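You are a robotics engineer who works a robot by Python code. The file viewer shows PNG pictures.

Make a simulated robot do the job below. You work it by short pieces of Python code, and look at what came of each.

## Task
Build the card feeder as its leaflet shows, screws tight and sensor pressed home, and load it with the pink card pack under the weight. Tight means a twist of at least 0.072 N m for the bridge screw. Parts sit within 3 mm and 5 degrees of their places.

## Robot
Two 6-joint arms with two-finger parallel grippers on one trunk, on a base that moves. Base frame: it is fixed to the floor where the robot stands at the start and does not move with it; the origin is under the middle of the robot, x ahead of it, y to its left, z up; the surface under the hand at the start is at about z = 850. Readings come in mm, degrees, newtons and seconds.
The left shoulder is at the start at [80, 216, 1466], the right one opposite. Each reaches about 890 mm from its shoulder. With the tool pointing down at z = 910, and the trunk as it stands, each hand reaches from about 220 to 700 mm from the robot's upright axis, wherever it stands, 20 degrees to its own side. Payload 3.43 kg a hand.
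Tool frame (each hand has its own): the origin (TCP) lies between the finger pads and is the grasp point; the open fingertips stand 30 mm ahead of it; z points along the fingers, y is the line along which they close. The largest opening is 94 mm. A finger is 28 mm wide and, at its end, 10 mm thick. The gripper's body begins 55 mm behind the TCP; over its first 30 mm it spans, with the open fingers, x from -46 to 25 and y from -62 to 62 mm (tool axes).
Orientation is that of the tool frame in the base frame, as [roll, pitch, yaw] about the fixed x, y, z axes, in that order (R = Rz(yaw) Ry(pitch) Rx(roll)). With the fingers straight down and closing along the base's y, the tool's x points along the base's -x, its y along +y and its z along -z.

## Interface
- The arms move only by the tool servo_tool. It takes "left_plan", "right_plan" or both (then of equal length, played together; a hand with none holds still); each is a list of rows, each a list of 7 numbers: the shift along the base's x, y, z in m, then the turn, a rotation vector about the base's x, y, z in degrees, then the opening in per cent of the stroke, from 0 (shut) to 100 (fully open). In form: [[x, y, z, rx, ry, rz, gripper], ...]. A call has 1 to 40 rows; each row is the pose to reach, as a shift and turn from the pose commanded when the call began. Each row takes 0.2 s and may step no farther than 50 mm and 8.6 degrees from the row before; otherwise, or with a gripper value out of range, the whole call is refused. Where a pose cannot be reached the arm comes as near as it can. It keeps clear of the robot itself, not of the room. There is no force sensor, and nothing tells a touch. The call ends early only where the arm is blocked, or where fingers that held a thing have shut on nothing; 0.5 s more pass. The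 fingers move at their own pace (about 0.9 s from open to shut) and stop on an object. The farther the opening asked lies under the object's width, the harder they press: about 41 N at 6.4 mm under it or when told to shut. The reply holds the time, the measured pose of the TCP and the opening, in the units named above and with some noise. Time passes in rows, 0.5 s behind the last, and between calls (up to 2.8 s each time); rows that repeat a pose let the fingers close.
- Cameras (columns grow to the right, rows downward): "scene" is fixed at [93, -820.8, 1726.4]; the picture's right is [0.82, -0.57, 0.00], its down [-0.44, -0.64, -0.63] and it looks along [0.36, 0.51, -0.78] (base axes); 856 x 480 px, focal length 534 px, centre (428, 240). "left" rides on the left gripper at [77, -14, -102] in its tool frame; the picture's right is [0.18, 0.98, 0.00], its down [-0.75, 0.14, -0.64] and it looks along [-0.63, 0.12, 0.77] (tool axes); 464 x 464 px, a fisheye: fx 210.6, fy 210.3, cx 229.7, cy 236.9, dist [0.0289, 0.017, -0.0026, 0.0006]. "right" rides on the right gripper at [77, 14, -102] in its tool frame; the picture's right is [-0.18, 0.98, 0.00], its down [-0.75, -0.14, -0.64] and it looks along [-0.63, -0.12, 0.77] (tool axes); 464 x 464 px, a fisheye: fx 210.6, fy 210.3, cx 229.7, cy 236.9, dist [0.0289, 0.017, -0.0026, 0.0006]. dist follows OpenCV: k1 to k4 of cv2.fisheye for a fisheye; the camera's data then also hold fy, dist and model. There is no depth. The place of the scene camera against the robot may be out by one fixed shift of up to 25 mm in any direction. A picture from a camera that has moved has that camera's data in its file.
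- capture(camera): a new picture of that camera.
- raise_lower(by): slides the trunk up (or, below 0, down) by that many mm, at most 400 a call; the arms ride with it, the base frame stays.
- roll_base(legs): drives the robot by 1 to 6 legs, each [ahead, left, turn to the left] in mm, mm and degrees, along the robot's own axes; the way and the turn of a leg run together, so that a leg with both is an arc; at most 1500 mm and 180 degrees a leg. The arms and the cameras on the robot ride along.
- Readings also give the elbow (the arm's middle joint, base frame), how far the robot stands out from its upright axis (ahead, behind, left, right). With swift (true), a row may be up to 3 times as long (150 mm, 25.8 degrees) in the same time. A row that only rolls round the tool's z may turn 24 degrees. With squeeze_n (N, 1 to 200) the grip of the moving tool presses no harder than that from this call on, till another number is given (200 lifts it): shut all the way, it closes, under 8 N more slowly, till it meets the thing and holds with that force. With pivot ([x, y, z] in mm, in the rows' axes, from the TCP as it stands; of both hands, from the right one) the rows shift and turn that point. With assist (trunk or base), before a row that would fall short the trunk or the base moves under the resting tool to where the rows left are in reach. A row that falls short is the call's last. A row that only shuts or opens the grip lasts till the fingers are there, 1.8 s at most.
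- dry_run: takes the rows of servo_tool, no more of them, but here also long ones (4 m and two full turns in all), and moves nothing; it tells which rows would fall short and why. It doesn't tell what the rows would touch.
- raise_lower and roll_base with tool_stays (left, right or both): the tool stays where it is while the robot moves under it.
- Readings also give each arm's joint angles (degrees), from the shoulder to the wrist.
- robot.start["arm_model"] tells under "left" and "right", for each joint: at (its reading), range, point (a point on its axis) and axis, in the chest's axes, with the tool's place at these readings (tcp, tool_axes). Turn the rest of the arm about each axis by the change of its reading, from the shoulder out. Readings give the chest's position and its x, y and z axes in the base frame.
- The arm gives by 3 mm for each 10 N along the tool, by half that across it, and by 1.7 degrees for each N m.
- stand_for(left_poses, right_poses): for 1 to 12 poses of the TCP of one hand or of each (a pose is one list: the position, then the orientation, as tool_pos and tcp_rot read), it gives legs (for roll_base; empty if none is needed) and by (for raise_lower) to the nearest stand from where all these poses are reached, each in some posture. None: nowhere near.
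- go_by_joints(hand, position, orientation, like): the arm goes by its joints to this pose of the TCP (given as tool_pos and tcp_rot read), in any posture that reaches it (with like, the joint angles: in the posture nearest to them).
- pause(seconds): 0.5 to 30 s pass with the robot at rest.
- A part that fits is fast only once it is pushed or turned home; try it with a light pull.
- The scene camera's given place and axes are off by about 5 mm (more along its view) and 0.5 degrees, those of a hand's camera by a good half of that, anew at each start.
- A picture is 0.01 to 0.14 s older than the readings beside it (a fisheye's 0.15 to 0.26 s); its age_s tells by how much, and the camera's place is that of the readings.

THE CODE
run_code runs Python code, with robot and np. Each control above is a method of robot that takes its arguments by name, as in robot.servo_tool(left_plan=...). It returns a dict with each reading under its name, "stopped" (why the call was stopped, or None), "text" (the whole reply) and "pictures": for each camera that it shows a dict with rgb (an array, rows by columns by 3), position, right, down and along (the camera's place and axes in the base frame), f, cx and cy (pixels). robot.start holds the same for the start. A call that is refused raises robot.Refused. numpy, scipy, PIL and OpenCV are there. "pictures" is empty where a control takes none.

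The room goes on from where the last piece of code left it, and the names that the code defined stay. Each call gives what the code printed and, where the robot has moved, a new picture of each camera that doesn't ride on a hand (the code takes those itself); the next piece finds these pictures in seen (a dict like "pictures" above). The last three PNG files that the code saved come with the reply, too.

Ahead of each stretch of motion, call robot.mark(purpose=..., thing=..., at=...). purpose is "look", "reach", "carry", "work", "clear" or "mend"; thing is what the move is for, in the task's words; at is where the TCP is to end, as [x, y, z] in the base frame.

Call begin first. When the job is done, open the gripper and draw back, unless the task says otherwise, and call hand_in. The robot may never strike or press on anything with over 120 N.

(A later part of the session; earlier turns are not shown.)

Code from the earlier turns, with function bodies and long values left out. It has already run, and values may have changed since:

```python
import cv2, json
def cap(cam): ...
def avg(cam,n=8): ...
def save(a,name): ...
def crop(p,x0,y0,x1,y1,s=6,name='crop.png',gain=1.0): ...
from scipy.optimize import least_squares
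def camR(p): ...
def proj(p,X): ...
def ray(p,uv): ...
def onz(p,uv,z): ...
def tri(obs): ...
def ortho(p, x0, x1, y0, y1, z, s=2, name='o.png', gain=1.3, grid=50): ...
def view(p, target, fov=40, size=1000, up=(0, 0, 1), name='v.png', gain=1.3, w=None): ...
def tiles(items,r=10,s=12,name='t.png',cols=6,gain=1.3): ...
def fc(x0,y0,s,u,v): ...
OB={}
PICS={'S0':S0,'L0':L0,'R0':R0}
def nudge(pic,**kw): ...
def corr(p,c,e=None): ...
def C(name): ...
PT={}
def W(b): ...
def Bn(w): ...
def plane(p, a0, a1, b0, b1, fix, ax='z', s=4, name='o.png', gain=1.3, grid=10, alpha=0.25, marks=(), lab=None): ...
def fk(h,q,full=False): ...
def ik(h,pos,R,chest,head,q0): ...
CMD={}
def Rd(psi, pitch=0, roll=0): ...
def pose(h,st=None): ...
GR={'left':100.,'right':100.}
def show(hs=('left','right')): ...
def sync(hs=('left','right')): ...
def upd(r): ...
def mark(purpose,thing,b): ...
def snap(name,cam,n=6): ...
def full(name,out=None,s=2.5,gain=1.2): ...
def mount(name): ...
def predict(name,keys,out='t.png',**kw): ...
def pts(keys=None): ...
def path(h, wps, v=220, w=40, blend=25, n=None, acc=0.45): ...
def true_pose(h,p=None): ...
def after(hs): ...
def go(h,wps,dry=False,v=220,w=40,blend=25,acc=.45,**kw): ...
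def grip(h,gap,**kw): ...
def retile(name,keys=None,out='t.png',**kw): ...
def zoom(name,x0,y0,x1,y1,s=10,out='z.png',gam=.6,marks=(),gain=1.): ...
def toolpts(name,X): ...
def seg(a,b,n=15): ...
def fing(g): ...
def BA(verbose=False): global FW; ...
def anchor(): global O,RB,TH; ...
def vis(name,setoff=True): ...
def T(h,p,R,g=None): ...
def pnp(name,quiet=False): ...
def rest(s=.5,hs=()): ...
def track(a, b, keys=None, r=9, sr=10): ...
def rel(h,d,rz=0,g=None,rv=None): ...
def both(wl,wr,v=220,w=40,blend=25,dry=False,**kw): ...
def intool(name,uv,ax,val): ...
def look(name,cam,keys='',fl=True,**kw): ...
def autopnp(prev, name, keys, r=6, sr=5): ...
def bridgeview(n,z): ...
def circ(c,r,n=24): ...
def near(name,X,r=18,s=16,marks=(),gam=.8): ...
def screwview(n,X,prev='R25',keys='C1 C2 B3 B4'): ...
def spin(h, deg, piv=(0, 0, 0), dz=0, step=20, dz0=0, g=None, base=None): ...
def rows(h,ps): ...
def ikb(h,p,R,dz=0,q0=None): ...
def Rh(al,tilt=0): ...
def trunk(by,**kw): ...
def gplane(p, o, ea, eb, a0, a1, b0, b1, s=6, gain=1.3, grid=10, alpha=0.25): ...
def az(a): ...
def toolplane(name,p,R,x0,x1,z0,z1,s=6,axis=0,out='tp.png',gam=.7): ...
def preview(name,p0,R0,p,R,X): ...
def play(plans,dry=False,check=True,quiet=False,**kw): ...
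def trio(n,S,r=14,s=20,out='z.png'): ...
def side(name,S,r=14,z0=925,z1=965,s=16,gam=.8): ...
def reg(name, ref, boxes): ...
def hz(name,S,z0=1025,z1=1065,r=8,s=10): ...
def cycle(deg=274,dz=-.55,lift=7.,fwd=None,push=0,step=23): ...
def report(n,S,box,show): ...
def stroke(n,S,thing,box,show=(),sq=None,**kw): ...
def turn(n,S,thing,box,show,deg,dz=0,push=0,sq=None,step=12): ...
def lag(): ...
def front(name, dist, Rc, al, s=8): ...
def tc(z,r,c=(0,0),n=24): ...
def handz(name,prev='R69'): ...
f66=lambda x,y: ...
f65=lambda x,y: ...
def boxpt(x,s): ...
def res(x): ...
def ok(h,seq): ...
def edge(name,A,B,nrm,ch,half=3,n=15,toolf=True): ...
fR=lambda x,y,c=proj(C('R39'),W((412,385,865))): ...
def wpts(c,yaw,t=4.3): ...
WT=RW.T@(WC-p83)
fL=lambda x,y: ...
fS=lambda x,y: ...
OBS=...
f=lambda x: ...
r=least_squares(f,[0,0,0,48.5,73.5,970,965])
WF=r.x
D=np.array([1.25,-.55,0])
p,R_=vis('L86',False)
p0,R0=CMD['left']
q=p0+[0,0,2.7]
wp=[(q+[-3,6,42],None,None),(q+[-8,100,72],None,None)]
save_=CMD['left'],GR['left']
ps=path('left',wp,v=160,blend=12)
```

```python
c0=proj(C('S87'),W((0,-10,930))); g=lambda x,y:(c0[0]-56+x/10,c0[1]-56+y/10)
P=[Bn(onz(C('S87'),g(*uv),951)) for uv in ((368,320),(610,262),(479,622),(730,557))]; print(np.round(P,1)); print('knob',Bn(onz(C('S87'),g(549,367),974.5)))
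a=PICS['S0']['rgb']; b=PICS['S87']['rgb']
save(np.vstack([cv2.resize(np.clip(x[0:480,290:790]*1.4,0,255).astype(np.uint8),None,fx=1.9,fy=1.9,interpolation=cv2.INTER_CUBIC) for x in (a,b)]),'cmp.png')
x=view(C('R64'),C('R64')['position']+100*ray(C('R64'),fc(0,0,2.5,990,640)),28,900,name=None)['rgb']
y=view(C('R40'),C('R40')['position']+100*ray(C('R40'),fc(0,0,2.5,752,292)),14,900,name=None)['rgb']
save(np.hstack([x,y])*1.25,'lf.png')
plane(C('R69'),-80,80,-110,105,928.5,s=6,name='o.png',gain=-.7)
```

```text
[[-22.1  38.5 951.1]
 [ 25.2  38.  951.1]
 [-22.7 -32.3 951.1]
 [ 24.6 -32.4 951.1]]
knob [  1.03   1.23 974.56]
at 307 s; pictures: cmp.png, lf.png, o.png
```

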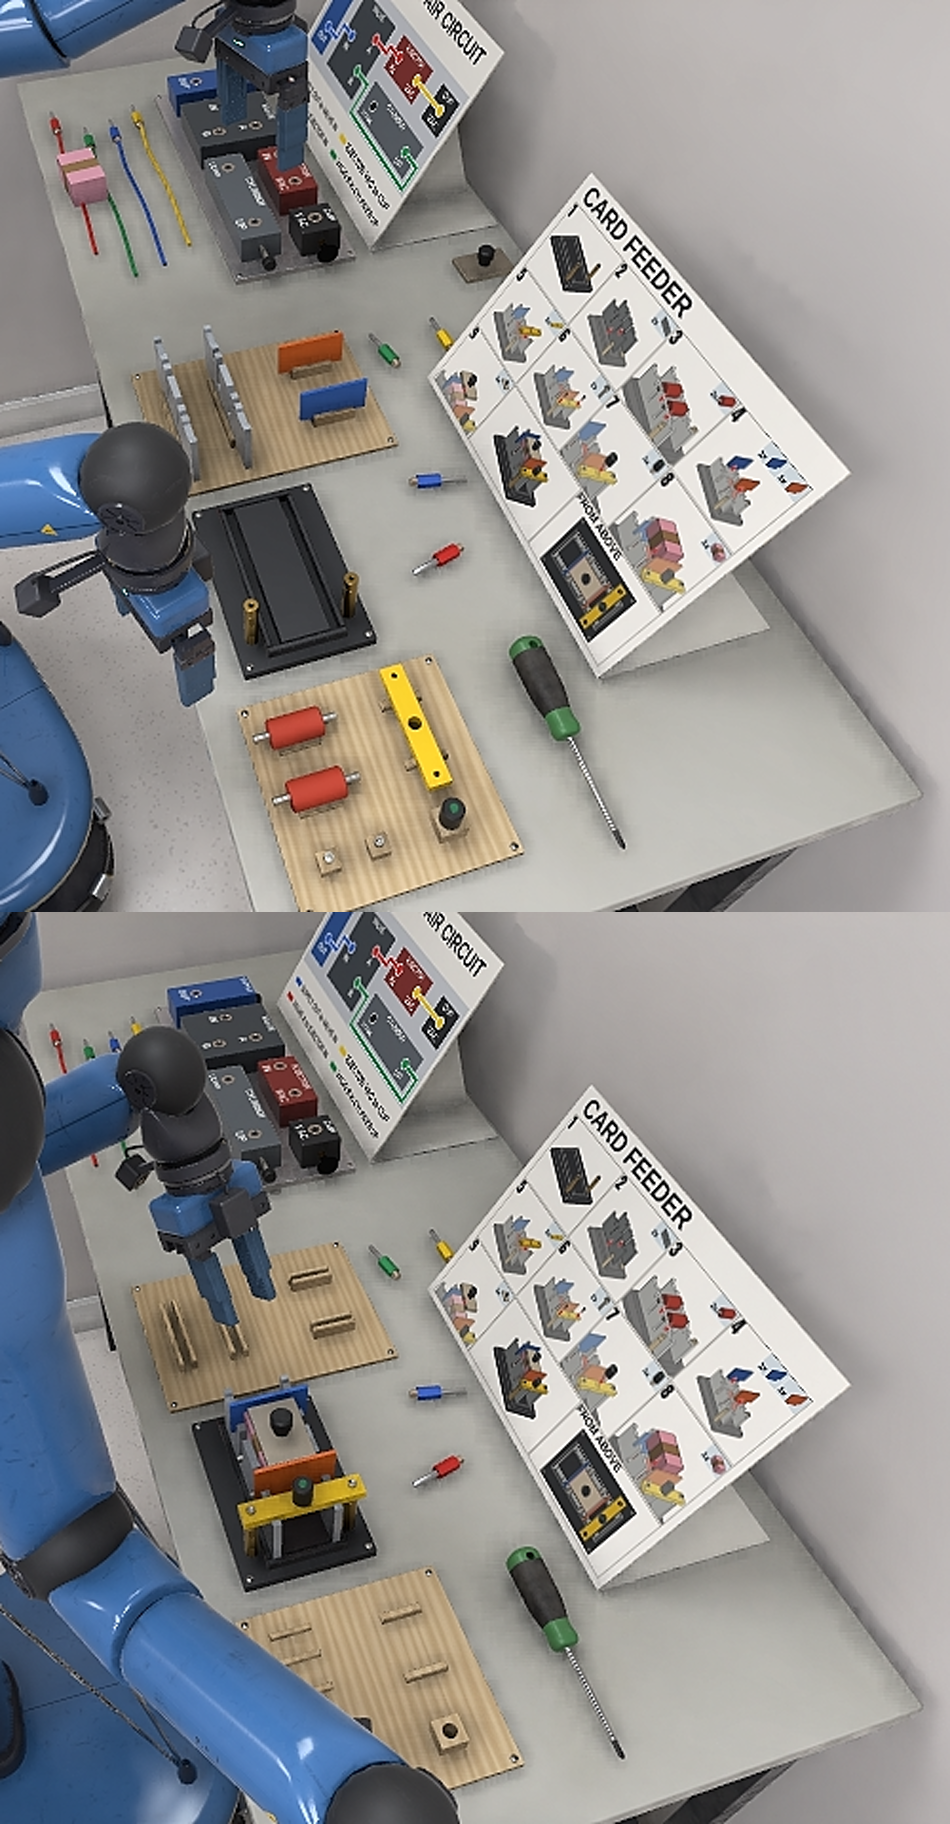

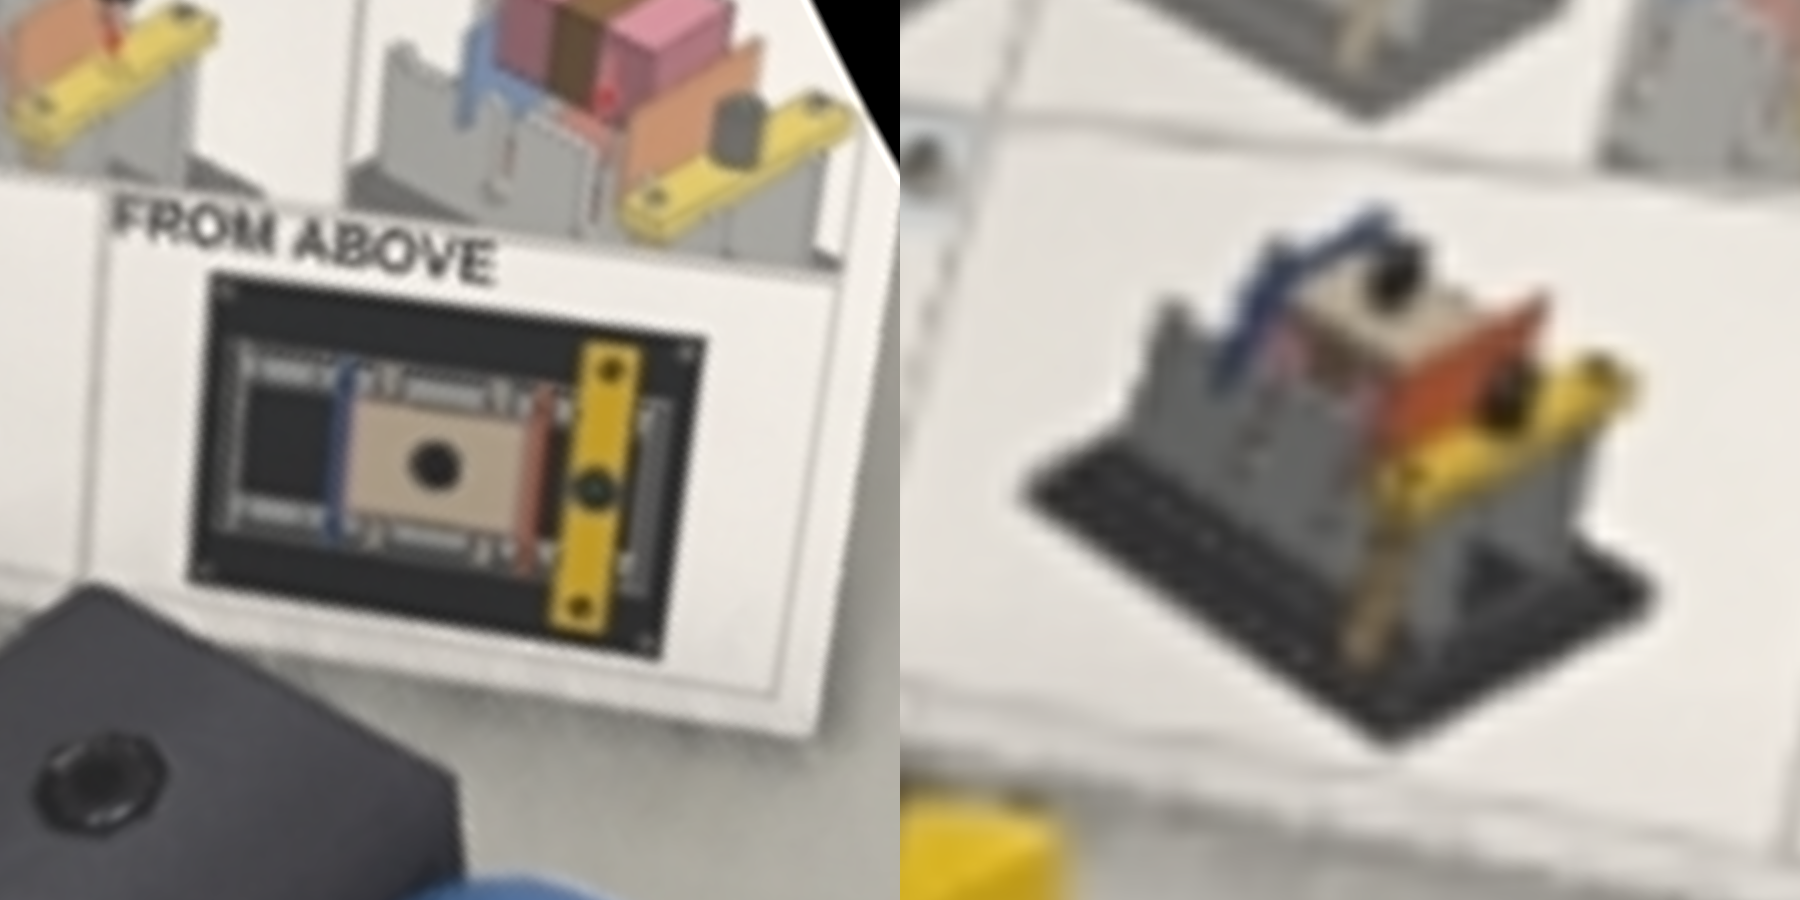

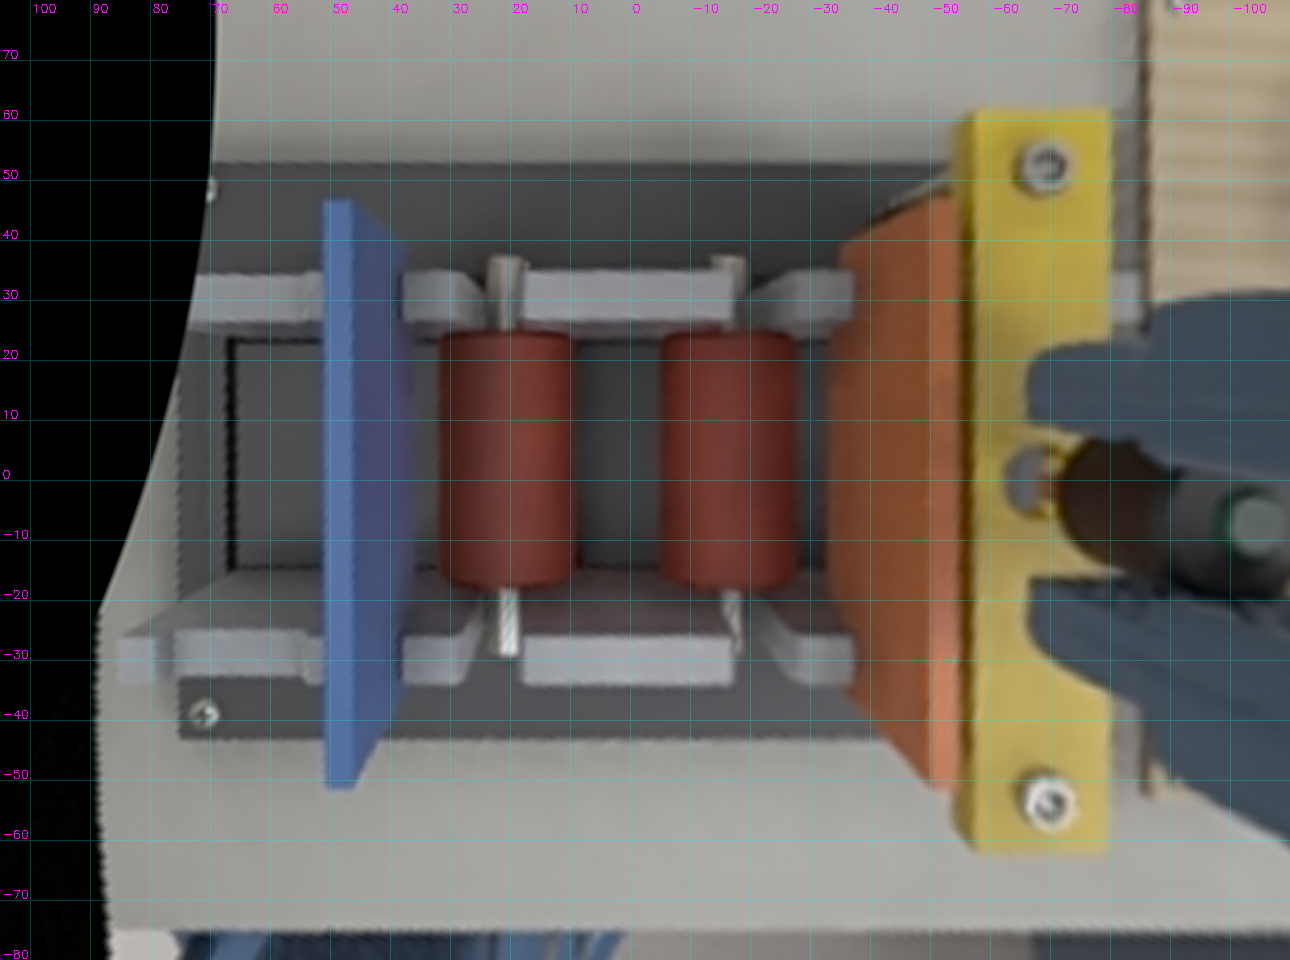

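Request:
hand_in()

```text
Handed in.
```

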